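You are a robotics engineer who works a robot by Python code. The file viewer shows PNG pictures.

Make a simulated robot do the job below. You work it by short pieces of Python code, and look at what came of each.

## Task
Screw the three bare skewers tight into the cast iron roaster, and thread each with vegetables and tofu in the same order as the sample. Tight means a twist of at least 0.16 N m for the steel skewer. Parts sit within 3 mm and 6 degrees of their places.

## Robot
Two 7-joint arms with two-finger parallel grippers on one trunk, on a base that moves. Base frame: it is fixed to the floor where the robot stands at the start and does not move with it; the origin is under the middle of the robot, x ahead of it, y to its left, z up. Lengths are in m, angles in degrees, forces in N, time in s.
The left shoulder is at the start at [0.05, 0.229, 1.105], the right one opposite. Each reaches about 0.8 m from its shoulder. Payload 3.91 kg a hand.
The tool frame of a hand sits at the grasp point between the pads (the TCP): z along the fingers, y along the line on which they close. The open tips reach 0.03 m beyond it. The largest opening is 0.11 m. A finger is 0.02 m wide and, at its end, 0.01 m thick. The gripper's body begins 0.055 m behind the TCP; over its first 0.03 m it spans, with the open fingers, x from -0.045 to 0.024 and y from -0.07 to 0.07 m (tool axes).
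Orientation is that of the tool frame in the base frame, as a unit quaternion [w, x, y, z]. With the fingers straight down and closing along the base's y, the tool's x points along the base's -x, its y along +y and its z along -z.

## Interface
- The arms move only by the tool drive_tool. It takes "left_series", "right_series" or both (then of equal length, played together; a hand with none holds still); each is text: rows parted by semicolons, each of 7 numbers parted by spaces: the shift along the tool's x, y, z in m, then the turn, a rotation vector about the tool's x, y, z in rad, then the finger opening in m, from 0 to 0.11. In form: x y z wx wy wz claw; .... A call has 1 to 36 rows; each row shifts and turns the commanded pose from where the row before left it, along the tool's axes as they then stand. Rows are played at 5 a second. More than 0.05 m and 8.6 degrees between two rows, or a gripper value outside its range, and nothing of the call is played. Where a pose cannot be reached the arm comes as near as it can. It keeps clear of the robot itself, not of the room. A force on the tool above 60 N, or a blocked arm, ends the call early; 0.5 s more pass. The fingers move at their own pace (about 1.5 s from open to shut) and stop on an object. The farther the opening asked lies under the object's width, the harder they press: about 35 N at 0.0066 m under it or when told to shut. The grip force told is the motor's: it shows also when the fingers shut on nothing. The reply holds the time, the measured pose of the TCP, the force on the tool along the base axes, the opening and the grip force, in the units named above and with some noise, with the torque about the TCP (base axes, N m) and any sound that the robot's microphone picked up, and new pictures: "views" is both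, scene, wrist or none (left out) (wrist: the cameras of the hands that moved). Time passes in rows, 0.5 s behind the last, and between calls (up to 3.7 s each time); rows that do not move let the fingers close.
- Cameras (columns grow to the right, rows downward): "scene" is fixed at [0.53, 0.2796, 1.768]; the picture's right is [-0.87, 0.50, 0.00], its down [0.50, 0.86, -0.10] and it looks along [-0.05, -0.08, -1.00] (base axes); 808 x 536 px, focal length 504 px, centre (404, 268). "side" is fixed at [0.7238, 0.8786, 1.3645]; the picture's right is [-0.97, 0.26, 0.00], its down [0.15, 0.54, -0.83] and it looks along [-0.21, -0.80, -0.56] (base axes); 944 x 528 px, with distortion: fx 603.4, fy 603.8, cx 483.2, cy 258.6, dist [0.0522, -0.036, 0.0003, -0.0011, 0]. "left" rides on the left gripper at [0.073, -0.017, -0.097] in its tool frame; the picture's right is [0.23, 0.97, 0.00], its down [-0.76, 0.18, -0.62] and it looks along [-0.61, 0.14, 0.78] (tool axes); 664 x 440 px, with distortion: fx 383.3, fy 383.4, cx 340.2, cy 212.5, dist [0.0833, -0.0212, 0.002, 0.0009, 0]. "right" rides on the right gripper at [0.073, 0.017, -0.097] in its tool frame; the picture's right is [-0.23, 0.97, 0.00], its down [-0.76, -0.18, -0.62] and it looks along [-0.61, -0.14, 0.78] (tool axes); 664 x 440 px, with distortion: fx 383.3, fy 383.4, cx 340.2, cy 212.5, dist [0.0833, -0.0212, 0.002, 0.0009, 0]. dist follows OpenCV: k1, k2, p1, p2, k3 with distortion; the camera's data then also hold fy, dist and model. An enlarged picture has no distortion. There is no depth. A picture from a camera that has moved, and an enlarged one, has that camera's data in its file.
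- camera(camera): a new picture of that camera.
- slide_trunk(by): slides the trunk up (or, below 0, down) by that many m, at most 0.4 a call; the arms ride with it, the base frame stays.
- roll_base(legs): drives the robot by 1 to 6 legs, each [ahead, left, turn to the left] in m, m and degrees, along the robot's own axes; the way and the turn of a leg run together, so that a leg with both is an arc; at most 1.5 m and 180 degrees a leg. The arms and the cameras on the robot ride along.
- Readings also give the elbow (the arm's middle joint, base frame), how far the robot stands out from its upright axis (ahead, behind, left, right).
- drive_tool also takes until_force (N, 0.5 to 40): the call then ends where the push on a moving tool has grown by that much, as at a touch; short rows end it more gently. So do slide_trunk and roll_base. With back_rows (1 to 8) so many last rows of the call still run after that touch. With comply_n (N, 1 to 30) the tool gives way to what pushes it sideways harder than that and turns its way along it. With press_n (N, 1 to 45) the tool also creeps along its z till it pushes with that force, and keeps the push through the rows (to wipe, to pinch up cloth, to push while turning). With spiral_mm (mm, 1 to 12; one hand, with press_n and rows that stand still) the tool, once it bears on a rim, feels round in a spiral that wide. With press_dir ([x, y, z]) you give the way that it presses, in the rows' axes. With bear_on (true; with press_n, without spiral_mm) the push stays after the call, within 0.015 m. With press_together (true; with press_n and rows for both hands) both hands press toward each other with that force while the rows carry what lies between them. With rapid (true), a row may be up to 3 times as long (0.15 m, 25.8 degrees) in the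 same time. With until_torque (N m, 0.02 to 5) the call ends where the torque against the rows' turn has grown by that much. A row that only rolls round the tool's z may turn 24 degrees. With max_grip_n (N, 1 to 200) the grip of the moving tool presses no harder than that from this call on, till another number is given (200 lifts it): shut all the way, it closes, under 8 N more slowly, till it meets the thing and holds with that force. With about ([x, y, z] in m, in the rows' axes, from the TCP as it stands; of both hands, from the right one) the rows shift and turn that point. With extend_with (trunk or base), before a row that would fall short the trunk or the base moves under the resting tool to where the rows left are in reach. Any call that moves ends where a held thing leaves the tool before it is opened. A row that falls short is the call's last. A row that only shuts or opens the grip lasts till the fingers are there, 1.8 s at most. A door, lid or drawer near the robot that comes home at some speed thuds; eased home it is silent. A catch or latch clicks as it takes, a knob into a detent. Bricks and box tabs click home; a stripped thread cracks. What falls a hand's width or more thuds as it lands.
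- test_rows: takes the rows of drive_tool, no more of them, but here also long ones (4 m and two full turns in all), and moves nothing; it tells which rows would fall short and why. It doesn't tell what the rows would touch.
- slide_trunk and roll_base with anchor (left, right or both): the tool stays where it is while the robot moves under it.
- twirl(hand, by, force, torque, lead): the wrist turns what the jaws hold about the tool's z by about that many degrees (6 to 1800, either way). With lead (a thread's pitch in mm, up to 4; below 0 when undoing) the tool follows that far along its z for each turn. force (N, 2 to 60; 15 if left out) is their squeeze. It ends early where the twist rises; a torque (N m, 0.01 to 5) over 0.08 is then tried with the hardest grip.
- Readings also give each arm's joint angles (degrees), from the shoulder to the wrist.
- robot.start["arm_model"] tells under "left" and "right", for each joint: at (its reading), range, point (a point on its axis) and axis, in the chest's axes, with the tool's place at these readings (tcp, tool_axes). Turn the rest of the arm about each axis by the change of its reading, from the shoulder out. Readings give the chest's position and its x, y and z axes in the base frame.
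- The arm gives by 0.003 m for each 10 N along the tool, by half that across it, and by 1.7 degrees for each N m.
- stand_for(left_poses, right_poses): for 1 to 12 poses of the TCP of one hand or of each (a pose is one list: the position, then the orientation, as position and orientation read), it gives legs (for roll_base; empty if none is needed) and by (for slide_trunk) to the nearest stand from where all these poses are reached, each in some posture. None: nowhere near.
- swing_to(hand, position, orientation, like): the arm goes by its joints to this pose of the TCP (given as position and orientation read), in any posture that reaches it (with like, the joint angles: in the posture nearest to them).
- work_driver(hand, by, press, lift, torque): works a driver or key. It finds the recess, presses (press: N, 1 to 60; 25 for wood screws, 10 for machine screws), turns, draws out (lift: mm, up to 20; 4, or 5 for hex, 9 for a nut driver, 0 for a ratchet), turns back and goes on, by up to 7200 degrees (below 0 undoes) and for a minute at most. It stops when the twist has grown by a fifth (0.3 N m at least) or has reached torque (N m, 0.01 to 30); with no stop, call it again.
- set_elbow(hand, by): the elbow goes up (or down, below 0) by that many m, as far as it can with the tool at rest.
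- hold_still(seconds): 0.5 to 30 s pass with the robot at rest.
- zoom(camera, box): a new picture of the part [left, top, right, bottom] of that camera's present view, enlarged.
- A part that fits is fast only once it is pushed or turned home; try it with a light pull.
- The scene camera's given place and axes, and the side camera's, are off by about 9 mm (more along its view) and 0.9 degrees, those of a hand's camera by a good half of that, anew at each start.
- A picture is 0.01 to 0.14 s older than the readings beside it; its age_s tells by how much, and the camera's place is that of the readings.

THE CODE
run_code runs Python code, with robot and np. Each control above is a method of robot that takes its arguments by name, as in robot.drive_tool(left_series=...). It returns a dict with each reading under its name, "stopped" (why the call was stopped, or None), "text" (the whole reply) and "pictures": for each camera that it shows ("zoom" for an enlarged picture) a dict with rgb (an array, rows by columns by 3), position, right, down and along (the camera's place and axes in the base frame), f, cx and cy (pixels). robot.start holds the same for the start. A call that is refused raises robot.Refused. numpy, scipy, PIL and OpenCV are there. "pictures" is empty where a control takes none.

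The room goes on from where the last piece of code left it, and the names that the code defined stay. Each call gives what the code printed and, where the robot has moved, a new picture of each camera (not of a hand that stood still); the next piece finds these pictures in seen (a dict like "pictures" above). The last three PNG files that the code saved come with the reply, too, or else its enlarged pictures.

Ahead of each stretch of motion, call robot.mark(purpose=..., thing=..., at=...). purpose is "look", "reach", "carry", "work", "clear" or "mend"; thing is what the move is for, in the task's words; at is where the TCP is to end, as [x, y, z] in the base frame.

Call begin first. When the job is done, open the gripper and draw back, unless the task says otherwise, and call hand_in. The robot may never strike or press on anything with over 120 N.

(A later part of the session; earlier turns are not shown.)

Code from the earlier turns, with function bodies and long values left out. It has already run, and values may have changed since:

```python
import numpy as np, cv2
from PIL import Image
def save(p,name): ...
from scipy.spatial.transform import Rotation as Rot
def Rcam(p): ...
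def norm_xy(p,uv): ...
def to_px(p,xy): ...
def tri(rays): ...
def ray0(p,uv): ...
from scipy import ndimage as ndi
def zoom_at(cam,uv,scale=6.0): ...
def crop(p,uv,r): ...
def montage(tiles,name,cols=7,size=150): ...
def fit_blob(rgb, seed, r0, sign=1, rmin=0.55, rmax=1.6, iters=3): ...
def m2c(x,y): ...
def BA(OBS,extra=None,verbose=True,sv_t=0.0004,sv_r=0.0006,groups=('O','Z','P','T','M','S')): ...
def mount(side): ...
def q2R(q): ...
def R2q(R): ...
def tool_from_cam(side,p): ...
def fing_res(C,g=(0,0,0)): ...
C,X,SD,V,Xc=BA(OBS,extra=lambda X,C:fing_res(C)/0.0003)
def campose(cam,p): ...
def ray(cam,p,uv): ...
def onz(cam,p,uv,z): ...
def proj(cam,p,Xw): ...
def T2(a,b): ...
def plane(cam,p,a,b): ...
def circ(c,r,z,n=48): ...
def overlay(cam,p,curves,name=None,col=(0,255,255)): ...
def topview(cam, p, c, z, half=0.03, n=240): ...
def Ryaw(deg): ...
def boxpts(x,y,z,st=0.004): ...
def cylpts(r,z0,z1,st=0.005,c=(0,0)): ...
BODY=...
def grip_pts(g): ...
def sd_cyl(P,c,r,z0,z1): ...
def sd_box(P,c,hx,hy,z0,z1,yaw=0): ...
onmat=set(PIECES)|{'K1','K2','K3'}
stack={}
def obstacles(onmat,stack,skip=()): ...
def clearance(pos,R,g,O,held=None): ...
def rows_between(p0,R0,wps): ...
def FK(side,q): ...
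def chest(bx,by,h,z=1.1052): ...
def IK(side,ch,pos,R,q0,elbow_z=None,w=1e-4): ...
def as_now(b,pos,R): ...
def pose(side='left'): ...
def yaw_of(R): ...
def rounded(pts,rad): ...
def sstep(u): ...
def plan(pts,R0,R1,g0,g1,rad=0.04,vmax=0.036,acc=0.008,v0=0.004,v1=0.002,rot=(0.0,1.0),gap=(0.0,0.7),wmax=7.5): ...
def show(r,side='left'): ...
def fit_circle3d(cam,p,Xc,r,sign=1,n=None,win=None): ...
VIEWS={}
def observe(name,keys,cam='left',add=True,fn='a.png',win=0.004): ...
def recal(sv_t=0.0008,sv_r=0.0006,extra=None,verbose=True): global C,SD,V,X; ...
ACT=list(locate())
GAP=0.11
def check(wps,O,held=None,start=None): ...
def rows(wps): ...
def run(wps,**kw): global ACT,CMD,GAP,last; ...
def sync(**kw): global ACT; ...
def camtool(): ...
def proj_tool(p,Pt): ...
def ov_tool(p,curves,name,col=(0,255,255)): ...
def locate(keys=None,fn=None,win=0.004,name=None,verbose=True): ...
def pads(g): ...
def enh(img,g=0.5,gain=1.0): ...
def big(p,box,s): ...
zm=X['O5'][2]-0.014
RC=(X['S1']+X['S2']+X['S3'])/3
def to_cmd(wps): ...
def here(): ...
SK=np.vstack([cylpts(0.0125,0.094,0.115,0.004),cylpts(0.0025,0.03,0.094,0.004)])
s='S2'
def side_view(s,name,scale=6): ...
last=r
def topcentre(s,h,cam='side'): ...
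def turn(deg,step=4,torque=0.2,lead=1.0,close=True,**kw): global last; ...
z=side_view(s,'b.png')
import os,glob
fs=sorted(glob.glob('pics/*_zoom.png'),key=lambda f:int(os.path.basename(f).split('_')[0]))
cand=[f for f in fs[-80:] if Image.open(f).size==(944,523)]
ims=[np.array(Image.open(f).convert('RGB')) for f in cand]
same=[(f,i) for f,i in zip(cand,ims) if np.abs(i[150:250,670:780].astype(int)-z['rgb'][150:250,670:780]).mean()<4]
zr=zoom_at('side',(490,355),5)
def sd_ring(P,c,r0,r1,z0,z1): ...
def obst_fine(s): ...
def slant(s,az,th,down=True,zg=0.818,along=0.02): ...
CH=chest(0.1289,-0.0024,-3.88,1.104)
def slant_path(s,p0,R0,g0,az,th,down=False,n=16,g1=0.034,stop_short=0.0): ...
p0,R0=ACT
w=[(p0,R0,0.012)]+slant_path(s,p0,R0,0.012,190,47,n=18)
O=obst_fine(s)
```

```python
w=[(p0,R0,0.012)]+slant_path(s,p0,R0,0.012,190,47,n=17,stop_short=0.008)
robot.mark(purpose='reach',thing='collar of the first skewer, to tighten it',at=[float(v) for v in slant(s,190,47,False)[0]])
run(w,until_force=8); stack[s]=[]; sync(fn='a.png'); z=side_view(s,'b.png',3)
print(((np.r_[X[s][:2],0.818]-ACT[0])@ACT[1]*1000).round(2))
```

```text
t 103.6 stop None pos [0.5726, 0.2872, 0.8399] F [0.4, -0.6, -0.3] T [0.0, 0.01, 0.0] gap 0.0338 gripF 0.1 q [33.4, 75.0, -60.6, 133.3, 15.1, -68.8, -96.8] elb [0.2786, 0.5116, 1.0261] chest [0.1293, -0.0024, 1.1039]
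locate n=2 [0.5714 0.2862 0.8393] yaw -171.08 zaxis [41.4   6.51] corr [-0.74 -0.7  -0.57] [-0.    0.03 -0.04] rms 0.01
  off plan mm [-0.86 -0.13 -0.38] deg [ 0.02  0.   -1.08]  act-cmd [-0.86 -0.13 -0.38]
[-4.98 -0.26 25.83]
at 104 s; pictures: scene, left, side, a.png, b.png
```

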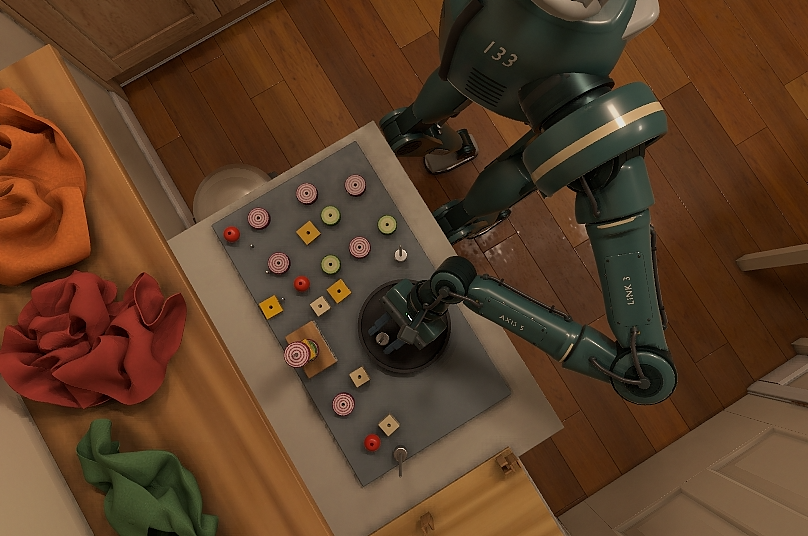

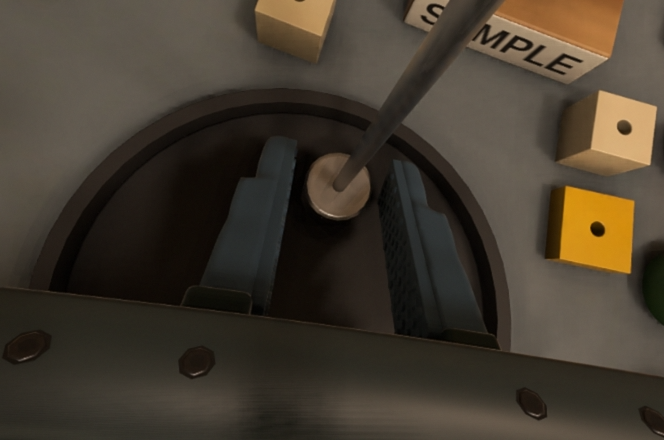

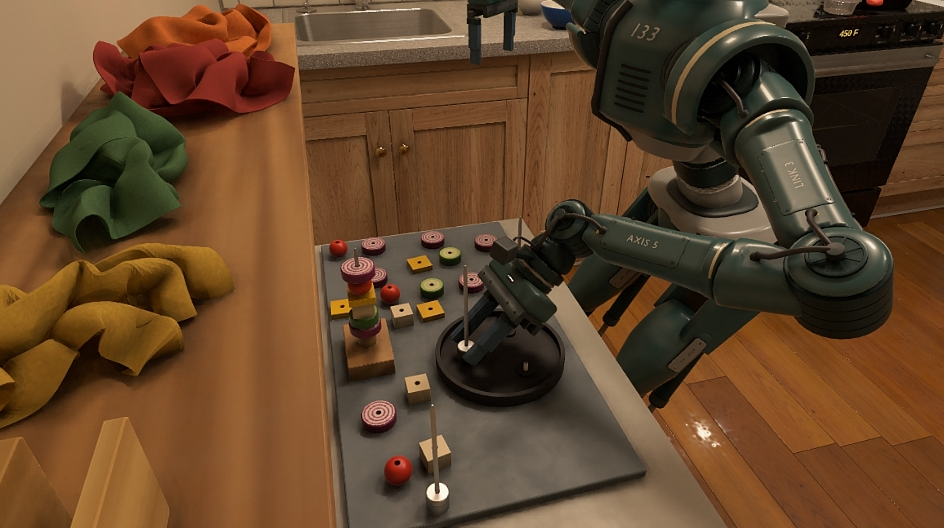

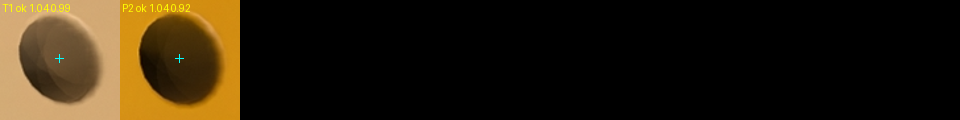

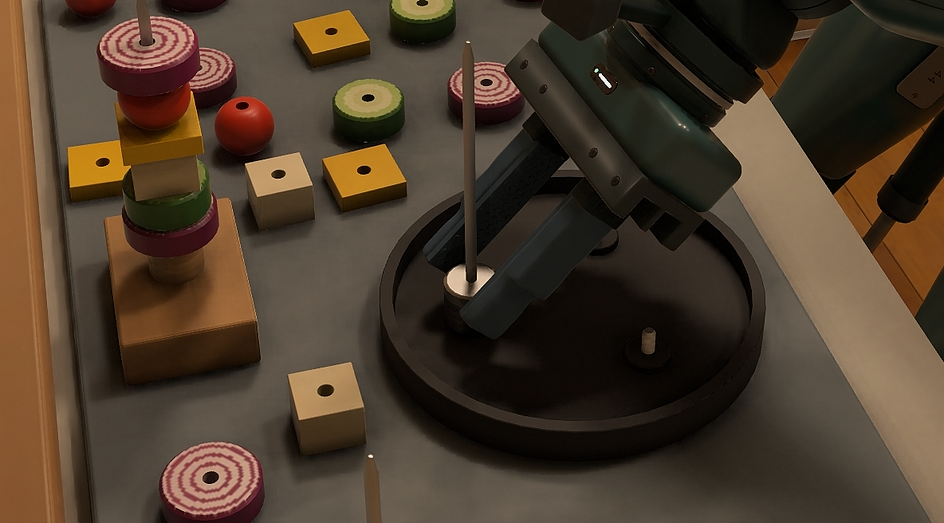

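```python
CMD=[ACT[0].copy(),ACT[1].copy()]; EP=np.zeros(3)
p0,R0=ACT; p1=np.r_[X[s][:2],0.818]-0.02*R0[:,2]
w=[(p0+(p1-p0)*t,R0,0.034-0.004*t) for t in (0.4,0.8,1)]+[(p1,R0,0.0)]
run(w); sync(fn='a.png'); z0=side_view(s,'b.png',6)
```

```text
t 105.0 stop None pos [0.5731, 0.2865, 0.8317] F [1.2, -0.5, 0.0] T [-0.03, -0.01, 0.01] gap 0.0238 gripF 35.3 q [32.7, 74.5, -61.1, 132.6, 13.8, -68.2, -96.3] elb [0.2757, 0.5123, 1.0259] chest [0.1293, -0.0025, 1.1039]
locate n=2 [0.5719 0.2865 0.8319] yaw -171.18 zaxis [41.43  6.44] corr [-0.84 -1.51 -0.76] [-0.02  0.05 -0.03] rms 0.02
  off plan mm [-0.28 -0.05  0.24] deg [-0.   -0.03 -0.1 ]  act-cmd [-0.28 -0.05  0.24]
at 105 s; pictures: scene, left, side, a.png, b.png
```

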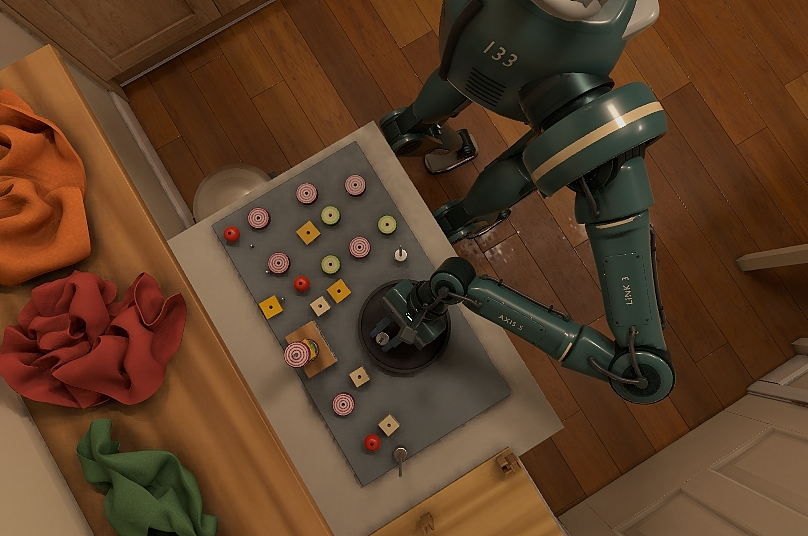

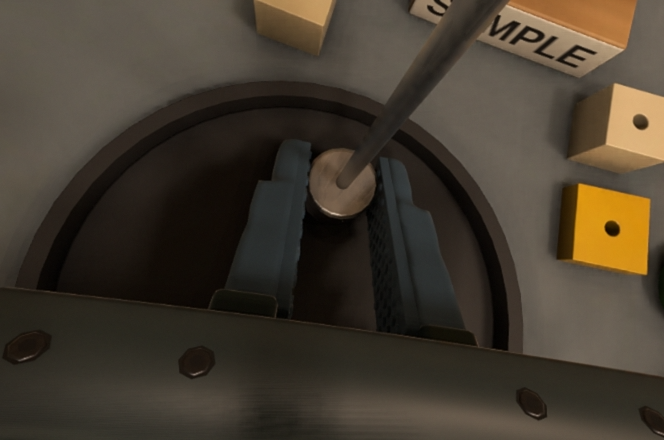

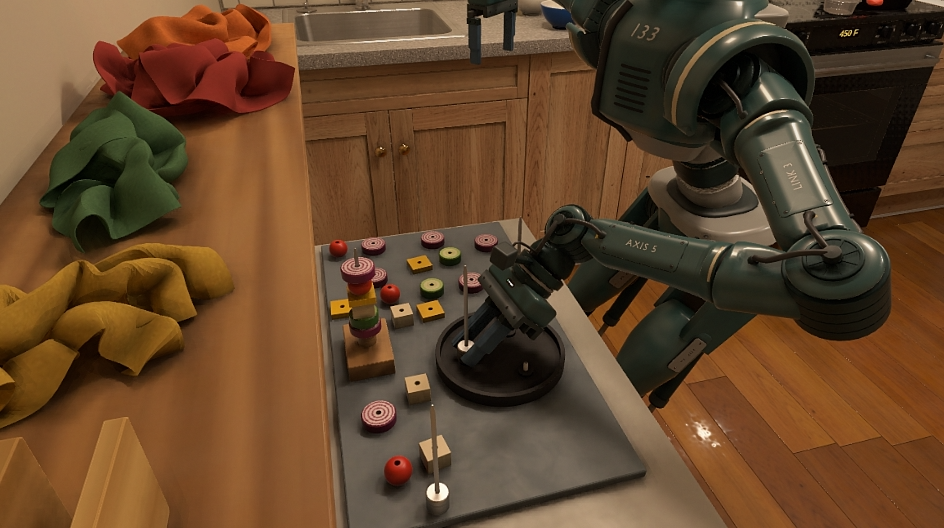

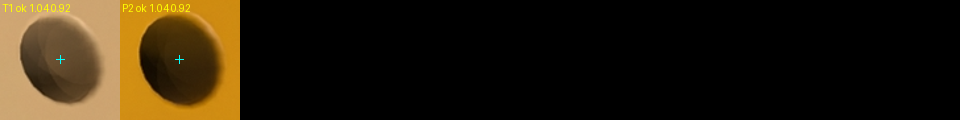

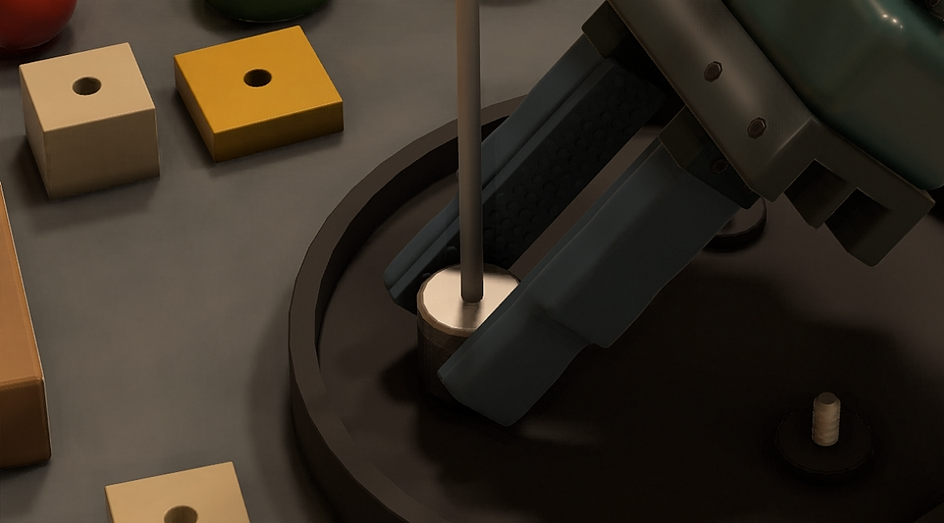

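```python
def snug(s,deg,step,torque):
    global last
    p,R=ACT; ab=R.T@(np.r_[X[s][:2],0.818]-p); ax=R.T@np.array([0,0,-1.])
    row='%.6f %.6f %.6f %.6f %.6f %.6f 0'%(*(ax*1e-3*step/360),*(ax*np.radians(step)))
    r=robot.drive_tool(left_series='; '.join([row]*int(round(deg/step))),about=[float(v) for v in ab],until_torque=torque); last=r; show(r)
    d=np.array(r['left_position'])-np.r_[X[s][:2],0.818]; print('axis torque',np.round(r['left_wrist_torque'][2]+np.cross(d,r['left_contact_force'])[2],3))
    return r
robot.mark(purpose='work',thing='screw the first skewer tight',at=[float(v) for v in ACT[0]])
r=snug(s,25,1.0,0.22); sync(fn='a.png'); z1=side_view(s,'b.png',6)
```

```text
t 112.0 stop stopped in row 19 (left hand): the torque grew by the amount asked; the commanded pose is now the measured one pos [0.5721, 0.2906, 0.832] F [0.8, -1.0, 0.9] T [-0.03, 0.08, -0.17] gap 0.0238 gripF 35.2 q [32.3, 83.3, -62.0, 130.4, 19.2, -45.6, -109.1] elb [0.2524, 0.5245, 1.0654] chest [0.1293, -0.0024, 1.1039]
axis torque -0.157
locate n=2 [0.5721 0.2907 0.8317] yaw 171.95 zaxis [41.26 -5.89] corr [-0.77 -0.79  0.79] [-0.03 -0.01 -0.05] rms 0.02
  off plan mm [ 0.15  4.17 -0.15] deg [ -0.1    0.36 -16.87]  act-cmd [-0.13  4.12  0.08]
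at 112 s; pictures: scene, left, side, a.png, b.png
```

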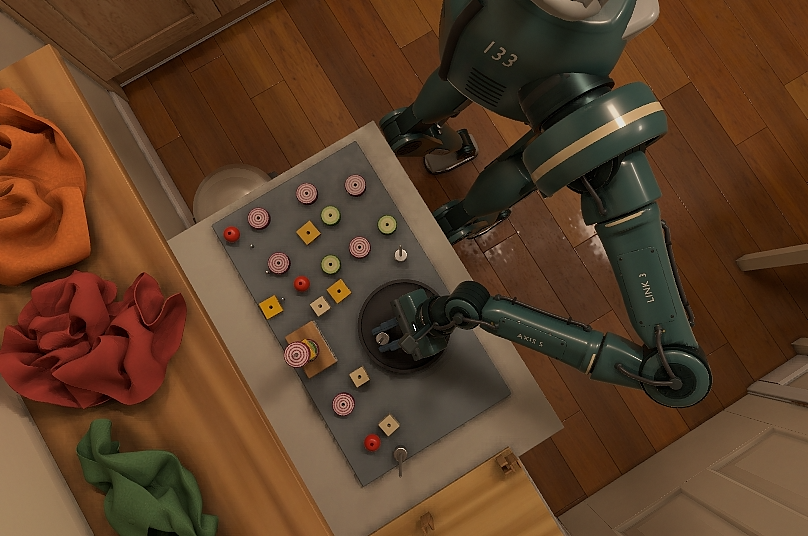

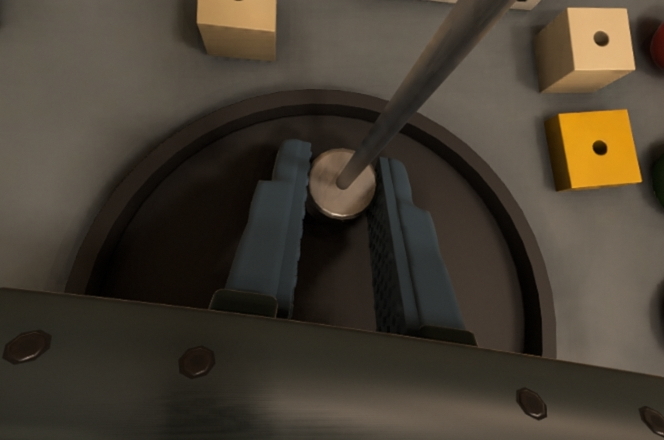

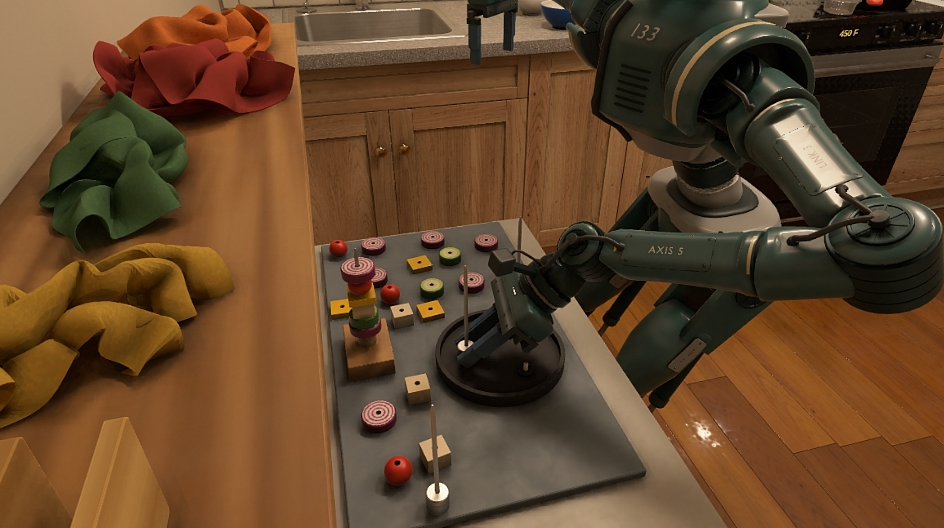

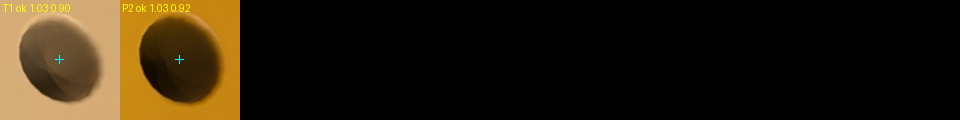

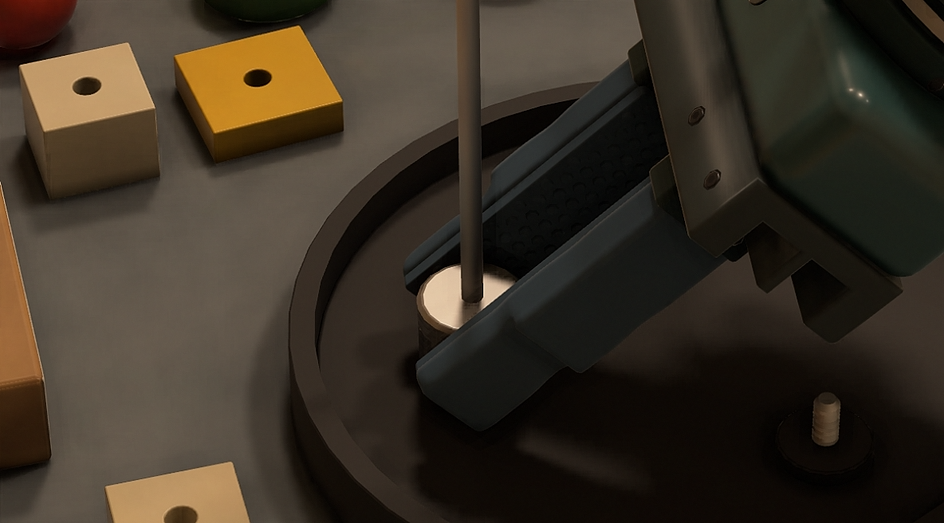

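```python
def snug2(s,deg,step):
    global last
    p,R=ACT; ab=R.T@(np.r_[X[s][:2],0.818]-p); ax=R.T@np.array([0,0,-1.])
    row='%.6f %.6f %.6f %.6f %.6f %.6f 0'%(*(ax*1e-3*step/360),*(ax*np.radians(step)))
    r=robot.drive_tool(left_series='; '.join([row]*int(round(deg/step))),about=[float(v) for v in ab]); last=r; show(r)
    d=np.array(r['left_position'])-np.r_[X[s][:2],0.818]; print('axis torque',np.round(r['left_wrist_torque'][2]+np.cross(d,r['left_contact_force'])[2],3))
    return r
r=snug2(s,5,1.0); sync(fn='a.png'); z2=side_view(s,'b.png',6)
for zz in (z0,z1,z2):
    q,i=fit_circle3d('side',zz,X['S3'],0.002,-1,win=0.002); print(q-proj('side',zz,X['S3'])[0],i)
```

```text
t 113.2 stop None pos [0.572, 0.291, 0.8329] F [-0.3, -0.3, -0.9] T [-0.02, 0.04, 0.25] gap 0.0238 gripF 34.7 q [32.4, 84.8, -62.2, 129.4, 21.6, -40.5, -113.4] elb [0.2481, 0.5267, 1.0711] chest [0.1293, -0.0025, 1.1038]
axis torque 0.255
locate n=2 [0.573  0.2921 0.832 ] yaw 168.16 zaxis [40.69 -8.58] corr [ 0.61  0.54 -1.17] [0.01 0.08 0.12] rms 0.06
  off plan mm [0.97 1.36 0.3 ] deg [ 0.03  0.12 -3.79]  act-cmd [0.84 5.48 0.39]
[ 6.08656697 10.86139769] {'k': np.float64(0.8157406070234068), 'inl': np.float64(0.5), 'score': np.float32(0.23656924)}
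[6.40558325 9.53434081] {'k': np.float64(0.7424748078981572), 'inl': np.float64(0.6805555555555556), 'score': np.float32(0.23743302)}
[6.46554359 9.83813152] {'k': np.float64(0.7336959370561172), 'inl': np.float64(0.6666666666666666), 'score': np.float32(0.23180178)}
at 113 s; pictures: scene, left, side, a.png, b.png
```

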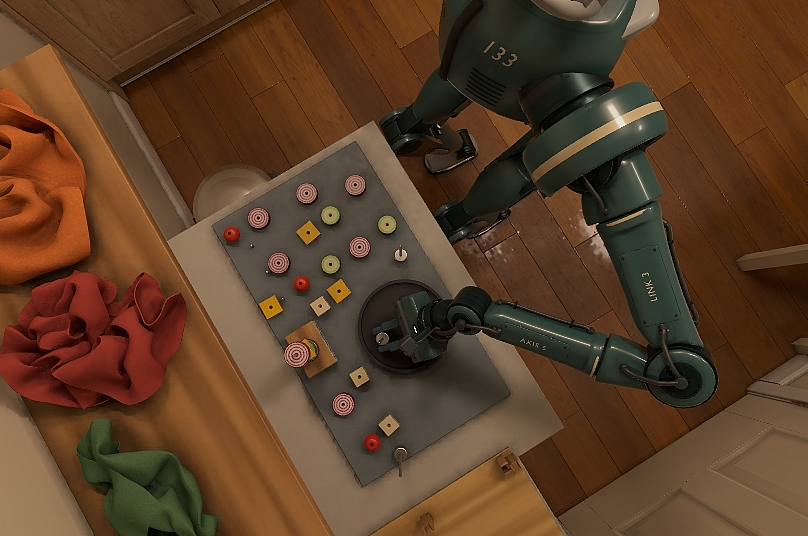

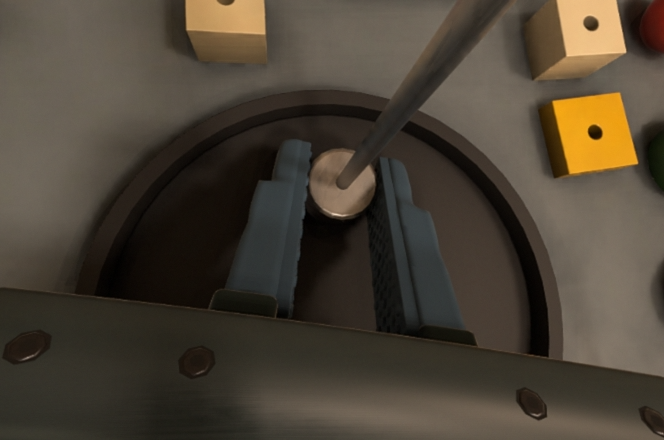

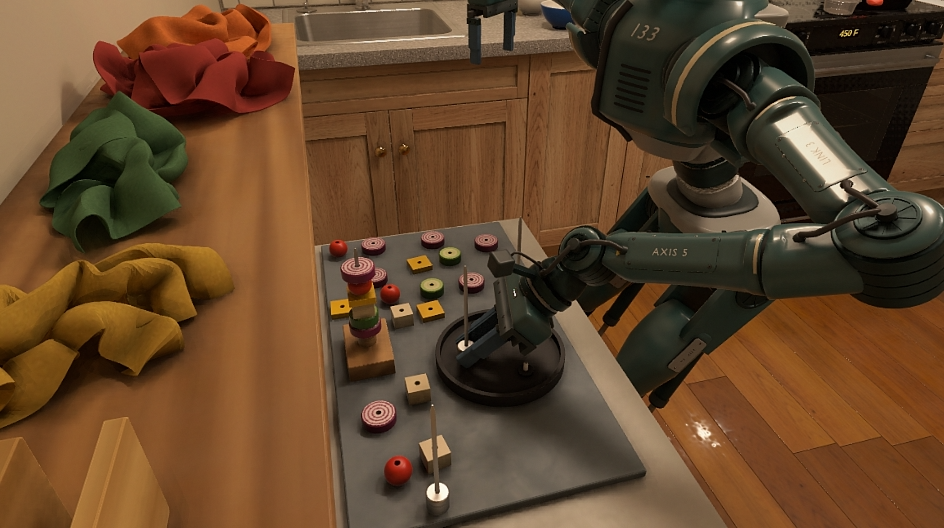

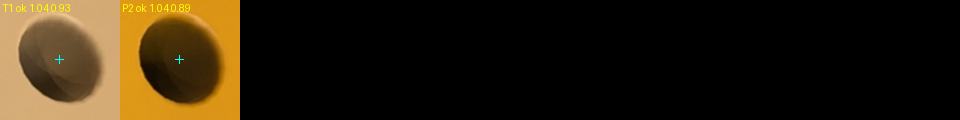

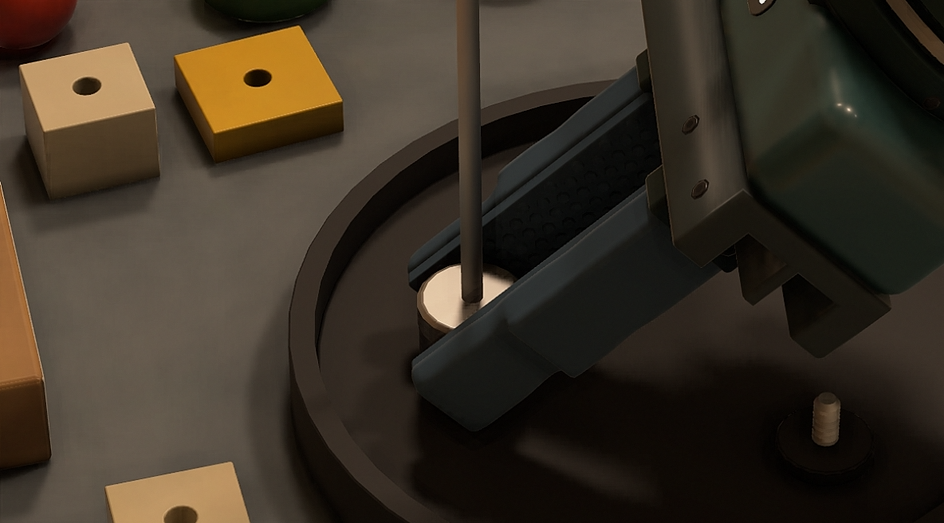

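```python
def Rmix(R0,yaw0,yaw1,ft,fy):
    # un-tilt by fraction ft, and turn the yaw by fraction fy (any amount)
    Rt=Rot.from_matrix(Ryaw(yaw0).T@R0).as_rotvec()
    return Ryaw(yaw0+(yaw1-yaw0)*fy)@Rot.from_rotvec(Rt*(1-ft)).as_matrix()
def plan2(pts,Rf,gf,rad=0.04,vmax=0.036,acc=0.008,v0=0.004,v1=0.002,wmax=7.8):
    P,s_=rounded(pts,rad); L=s_[-1]; ss=np.linspace(0,L,300); PP=np.c_[[np.interp(ss,s_,P[:,i]) for i in range(3)]].T
    Rs=Rot.from_matrix(np.array([Rf(x,L) for x in ss])); dth=np.degrees((Rs[:-1].inv()*Rs[1:]).magnitude())/np.diff(ss); dth=np.r_[dth,dth[-1]]
    v=np.minimum(vmax,np.minimum(np.sqrt(v0**2+2*acc*ss),np.sqrt(v1**2+2*acc*(L-ss)))); v=np.minimum(v,wmax/np.maximum(dth,1e-6))
    T=np.gradient(PP,ss,axis=0); kap=ndi.uniform_filter1d(np.linalg.norm(np.gradient(T,ss,axis=0),axis=1),19); v=np.minimum(v,np.sqrt(0.016/np.maximum(kap,1e-3)))
    t=np.r_[0,np.cumsum(np.diff(ss)/((v[1:]+v[:-1])/2))]; n=int(np.ceil(t[-1])); sk=np.interp(np.linspace(0,t[-1],n+1)[1:],t,ss)
    return [(np.array([np.interp(x,ss,PP[:,i]) for i in range(3)]),Rf(x,L),gf(x,L)) for x in sk]
def ramp(x,a,b):
    u=np.clip((x-a)/(b-a),0,1); return 0.5*u+0.5*sstep(u)
def sim_elbow(q,wps):
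    q=np.array(q,float); out=[]
    for p,R,g in wps:
        q,e,pts=IK('left',CH,p,R,q); out.append((q.copy(),pts[3]))
    return out
p0,R0=pose(); p0=ACT[0]; R0=ACT[1]; CMD=[p0.copy(),R0.copy()]; EP=np.zeros(3)
y0=yaw_of(R0)-360; k='K2'; u=-R0[:,2]*[1,1,0]; u/=np.linalg.norm(u)
pts=[p0,p0+u*0.025+[0,0,0.05],p0+u*0.05+[0,0,0.16],np.r_[X[k][:2],0.995],np.r_[X[k][:2],X[k][2]-0.012]]
w=[(p0,R0,0.034)]+plan2(pts,lambda x,L:Rmix(R0,y0,-70,ramp(x,0.02,0.19),ramp(x,0.09,L-0.035)),lambda x,L:0.034-0.008*ramp(x,0.15,L-0.05),rad=0.05,vmax=0.03)
O=obst_fine('S2'); print(len(w),check(w,O)); print(robot.test_rows(left_series=rows(w))['text'])
for (q,e),(p,R,g) in list(zip(sim_elbow(last['left_joint angles'],w),w))[::3]: print(p.round(3),q.round(0),e.round(2),[(round(d,3),k) for d,k in clearance(p,R,g,O)[:2]])
```

```text
25 [(0.0042, 'collar', 1), (0.0069, 'K2', 20), (0.007, 'floor', 0), (0.0128, 'rim', 0)]
every row is in reach
[0.573 0.292 0.832] [  32.   85.  -62.  129.   22.  -41. -114.] [0.25 0.53 1.07] [(0.004, 'collar'), (0.005, 'floor')]
[0.554 0.296 0.876] [  37.   91.  -57.  135.   41.  -46. -124.] [0.23 0.53 1.1 ] [(0.015, 'S2'), (0.027, 'collar')]
[0.537 0.3   0.936] [  51.   83.  -47.  132.   74.  -82. -133.] [0.26 0.52 1.08] [(0.03, 'S2'), (0.071, 'K2')]
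[0.527 0.296 0.971] [  60.   72.  -45.  126.   83. -105. -113.] [0.31 0.51 1.06] [(0.038, 'S2'), (0.099, 'K2')]
[0.515 0.274 0.99 ] [  65.   66.  -45.  122.   92. -114.  -86.] [0.34 0.49 1.06] [(0.053, 'S2'), (0.089, 'K2')]
[0.503 0.244 0.993] [  67.   62.  -47.  124.   94. -115.  -56.] [0.36 0.48 1.06] [(0.068, 'K2'), (0.072, 'S2')]
[0.491 0.212 0.994] [  70.   57.  -50.  127.   96. -115.  -24.] [0.39 0.46 1.06] [(0.037, 'K2'), (0.097, 'S2')]
[0.479 0.176 0.97 ] [  69.   52.  -54.  130.   93. -113.    7.] [0.4  0.44 1.04] [(0.008, 'K2'), (0.108, 'S2')]
[0.477 0.172 0.929] [  64.   53.  -58.  131.   85. -109.    7.] [0.4  0.45 1.03] [(0.011, 'K2'), (0.087, 'K2c')]
at 113 s; pictures: scene, side
```

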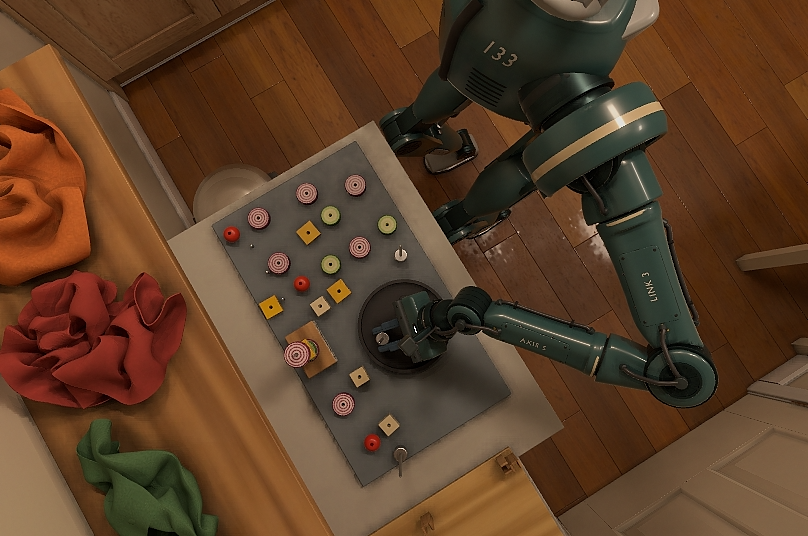

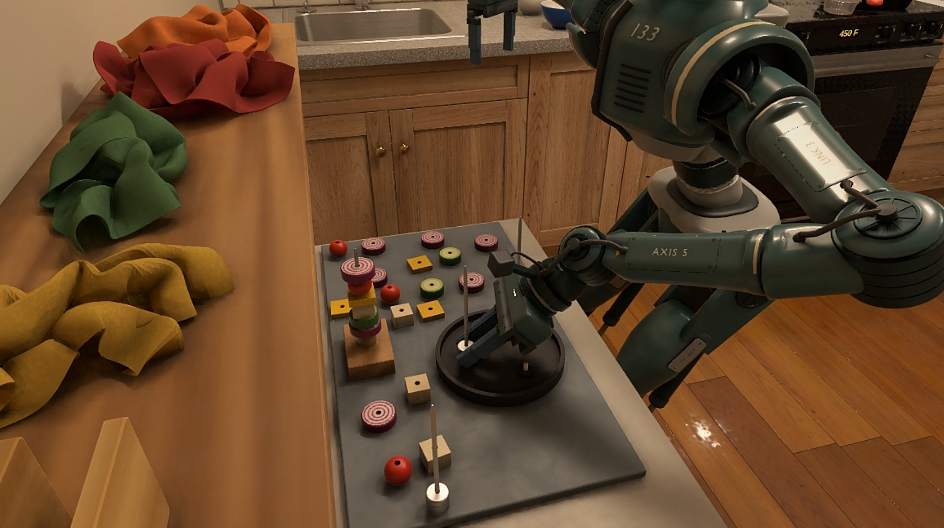

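```python
pts=[p0,p0+u*0.025+[0,0,0.05],p0+u*0.05+[0,0,0.165],np.r_[X[k][:2],1.003],np.r_[X[k][:2],X[k][2]-0.012]]
w=[(p0,R0,0.034)]+plan2(pts,lambda x,L:Rmix(R0,y0,-70,ramp(x,0.02,0.19),ramp(x,0.09,L-0.035)),lambda x,L:0.034-0.006*ramp(x,0.15,L-0.05),rad=[0.05,0.05,0.03],vmax=0.03)
print(len(w),check(w,O))
robot.mark(purpose='reach',thing='second bare skewer',at=[float(X[k][0]),float(X[k][1]),0.906])
run(w); sync(fn='a.png',name='left4'); VIEWS['left4']['read']=last['left_position']
```

```text
26 [(0.0042, 'collar', 1), (0.0068, 'floor', 0), (0.0115, 'K2', 24), (0.0127, 'rim', 0)]
t 118.9 stop None pos [0.4738, 0.1733, 0.9283] F [-0.6, -0.3, 0.6] T [-0.01, 0.01, 0.04] gap 0.0286 gripF 0.1 q [79.5, 57.2, -75.7, 132.5, 88.9, -97.9, 7.4] elb [0.3908, 0.4621, 1.0798] chest [0.1287, -0.0022, 1.1059]
locate n=7 [0.474  0.1734 0.929 ] yaw -71.00 zaxis [0.52 0.12] corr [-0.47  0.42 -0.06] [ 0.06  0.01 -0.02] rms 0.01
  off plan mm [-3.14  1.56  0.16] deg [ 0.12 -0.52 -1.  ]  act-cmd [-3.14  1.56  0.16]
at 119 s; pictures: scene, left, side, a.png
```

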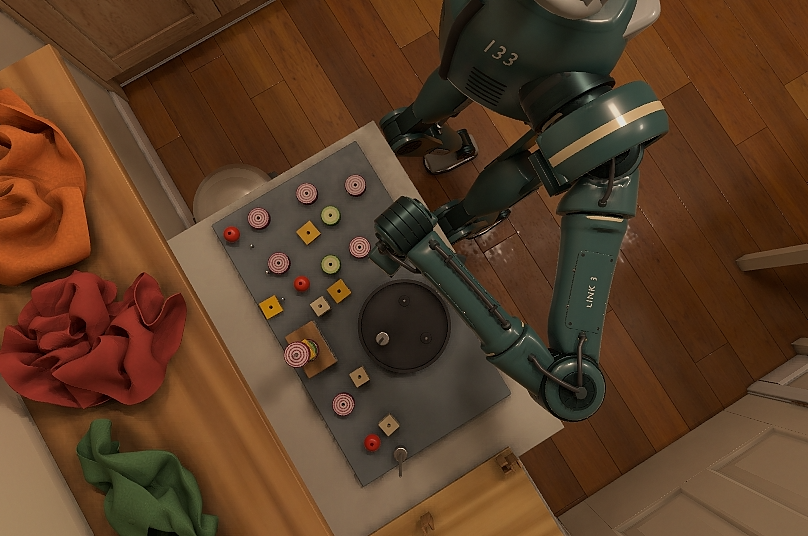

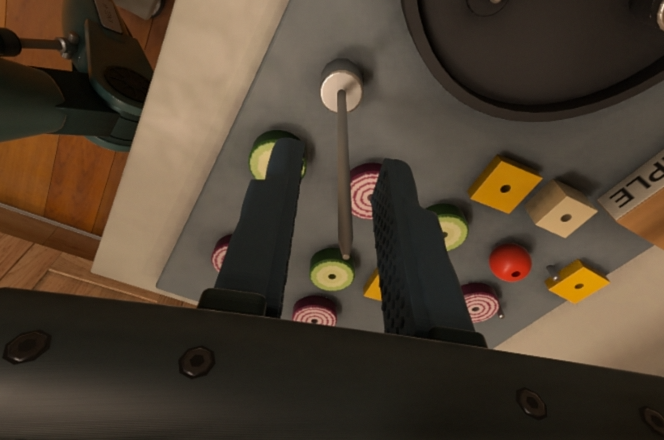

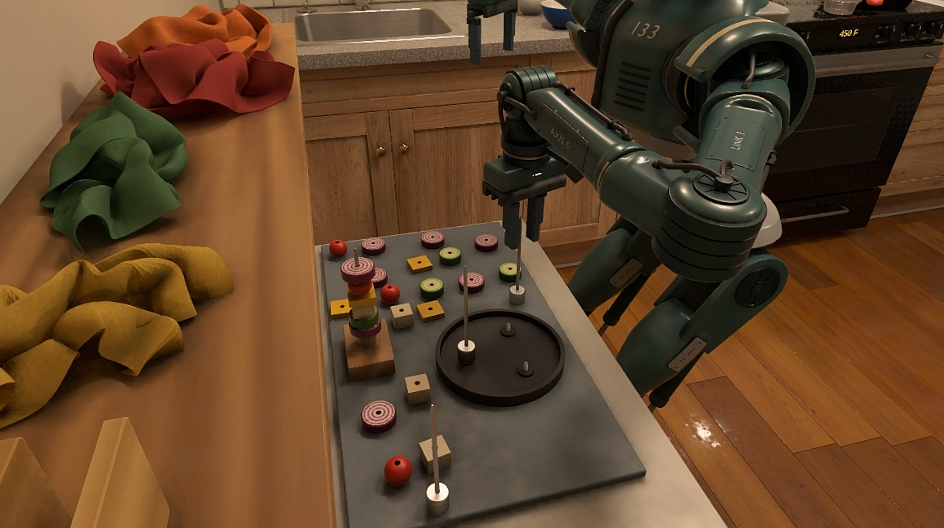

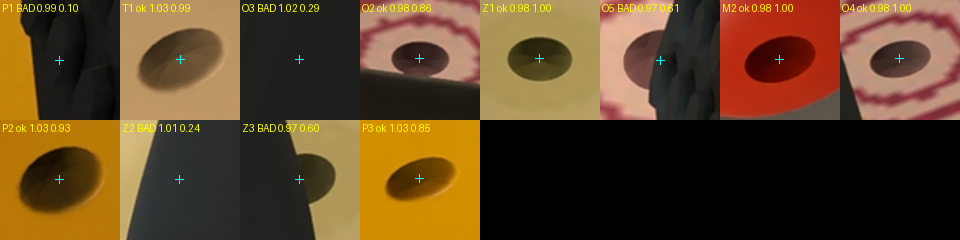

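```python
def reset(): 
    global CMD,EP
    CMD=[ACT[0].copy(),ACT[1].copy()]; EP=np.zeros(3)
reset(); tgt=np.r_[X[k][:2],X[k][2]-0.035]
w=plan([ACT[0],tgt],ACT[1],Ryaw(-70),GAP,0.016,vmax=0.010,gap=(0,1)); w.append((w[-1][0],w[-1][1],0.0)); print(len(w))
run(w); onmat.discard(k); sync(fn='a.png')
z=zoom_at('left',(338,110),5); ov_tool(z,[circ([0,0],0.012,0.094),[(0,0,0.03),(0,0,0.094)]],'b.png')
print('rod in tool',((X[k]-ACT[0])@ACT[1]*1000).round(2),((np.r_[X[k][:2],zm]-ACT[0])@ACT[1]*1000).round(2))
```

```text
4
t 120.4 stop None pos [0.4776, 0.1724, 0.9052] F [0.1, 0.7, 0.2] T [-0.01, 0.04, -0.03] gap 0.0043 gripF 34.9 q [78.4, 57.2, -79.2, 131.5, 85.9, -94.7, 7.4] elb [0.396, 0.458, 1.0723] chest [0.1287, -0.0026, 1.1043]
locate n=7 [0.4777 0.172  0.9051] yaw -70.00 zaxis [ 0.16 -0.22] corr [0.55 0.77 0.42] [-0.01 -0.04 -0.03] rms 0.02
  off plan mm [ 0.55  0.14 -0.73] deg [-0.22 -0.16 -0.  ]  act-cmd [ 0.55  0.14 -0.73]
rod in tool [ -0.11  -0.52 -35.74] [  0.57  -0.71 114.13]
at 120 s; pictures: scene, left, side, a.png, b.png
```

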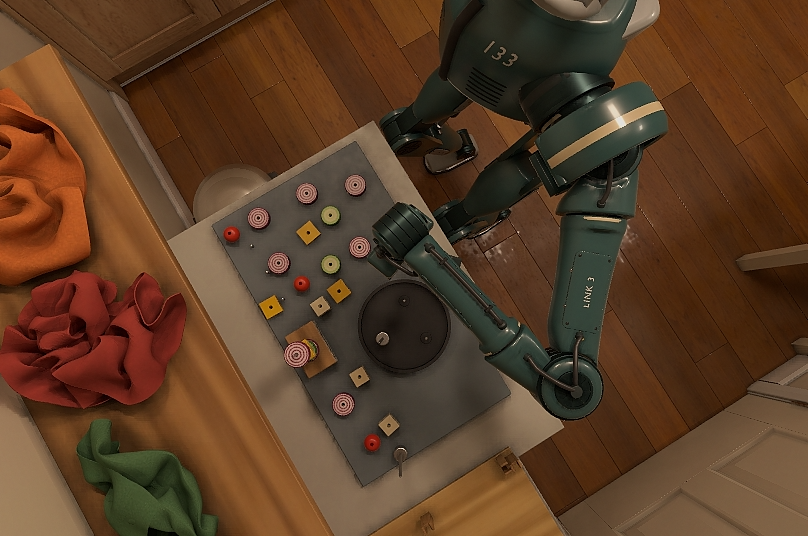

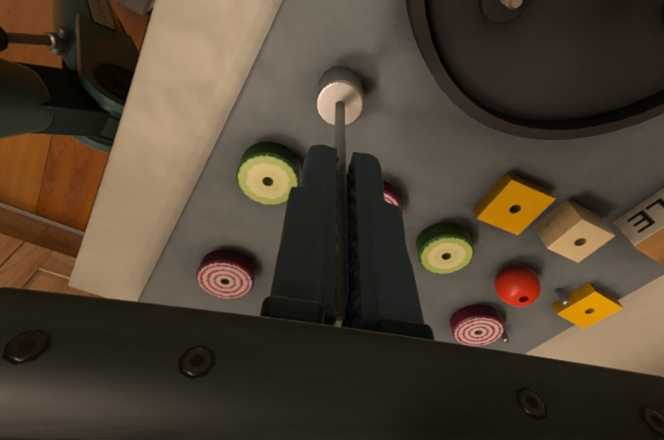

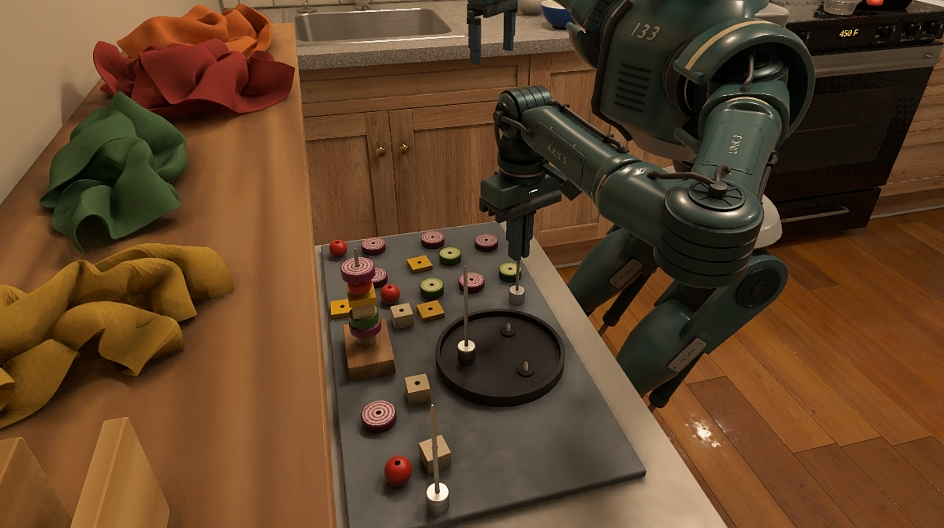

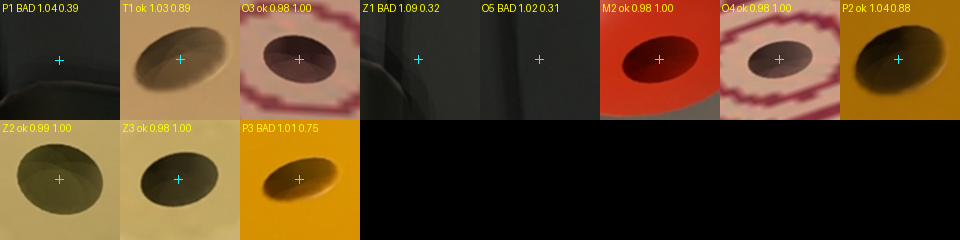

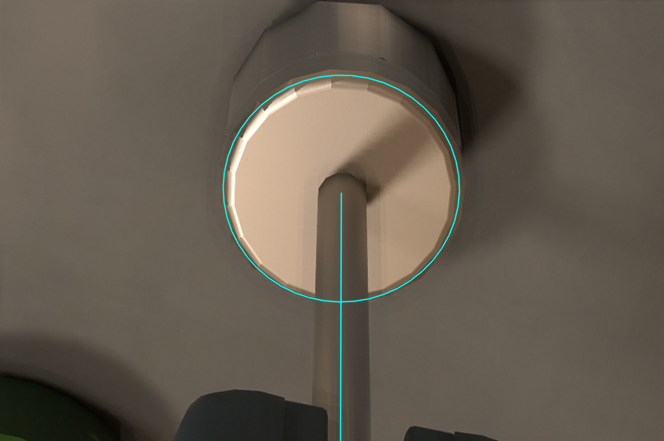

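```python
EP=np.array([0.0003,0.0,-0.0004]); s='S1'; p0,R0=here(); LB=0.1142
tgt=np.r_[X[s][:2]+[0.0002,0],X[s][2]+0.004+LB]
w=plan2([p0,p0+[0,0,0.048],tgt+[0,0,0.02],tgt],lambda x,L:Ryaw(-70+85*ramp(x,0.01,L-0.005)),lambda x,L:0,rad=[0.025,0.018],vmax=0.025,acc=0.006)
print(len(w),check(w[2:],obstacles(onmat,stack),held=SK),robot.test_rows(left_series=rows(w))['text'])
robot.mark(purpose='carry',thing='second skewer onto its stud in the roaster',at=[float(v) for v in tgt-[0,0,0.013]])
run(w); sync(fn='a.png')
z=side_view(s,'b.png')
z=zoom_at('left',(338,100),5); ov_tool(z,[circ([0,0],0.012,0.094),[(0,0,0.03),(0,0,0.094)],(circ(X[s],0.011,X[s][2]-0.012)-ACT[0])@ACT[1]],'c.png')
print('stud in tool',((X[s]-ACT[0])@ACT[1]*1000).round(2))
```

```text
14 [(0.0032, 'S1', 10), (0.0072, 'roaster', 10), (0.0426, 'Z2', 0), (0.0448, 'S2p', 10)] every row is in reach
t 123.5 stop None pos [0.516, 0.2479, 0.9326] F [0.2, -0.4, -2.8] T [0.02, -0.02, -0.02] gap 0.0044 gripF 35.5 q [80.4, 68.3, -75.5, 123.7, 90.3, -96.3, 73.9] elb [0.3454, 0.4946, 1.0892] chest [0.1296, -0.0021, 1.1056]
locate n=7 [0.5158 0.2495 0.9341] yaw 15.10 zaxis [ 0.05 -0.29] corr [-0.27  0.26  1.45] [-0.    0.   -0.04] rms 0.02
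  off plan mm [-0.05  0.51  0.97] deg [-0.29 -0.05  0.1 ]  act-cmd [0.25 0.51 0.57]
stud in tool [  0.22   0.16 119.17]
at 124 s; pictures: scene, left, side, a.png, b.png, c.png
```

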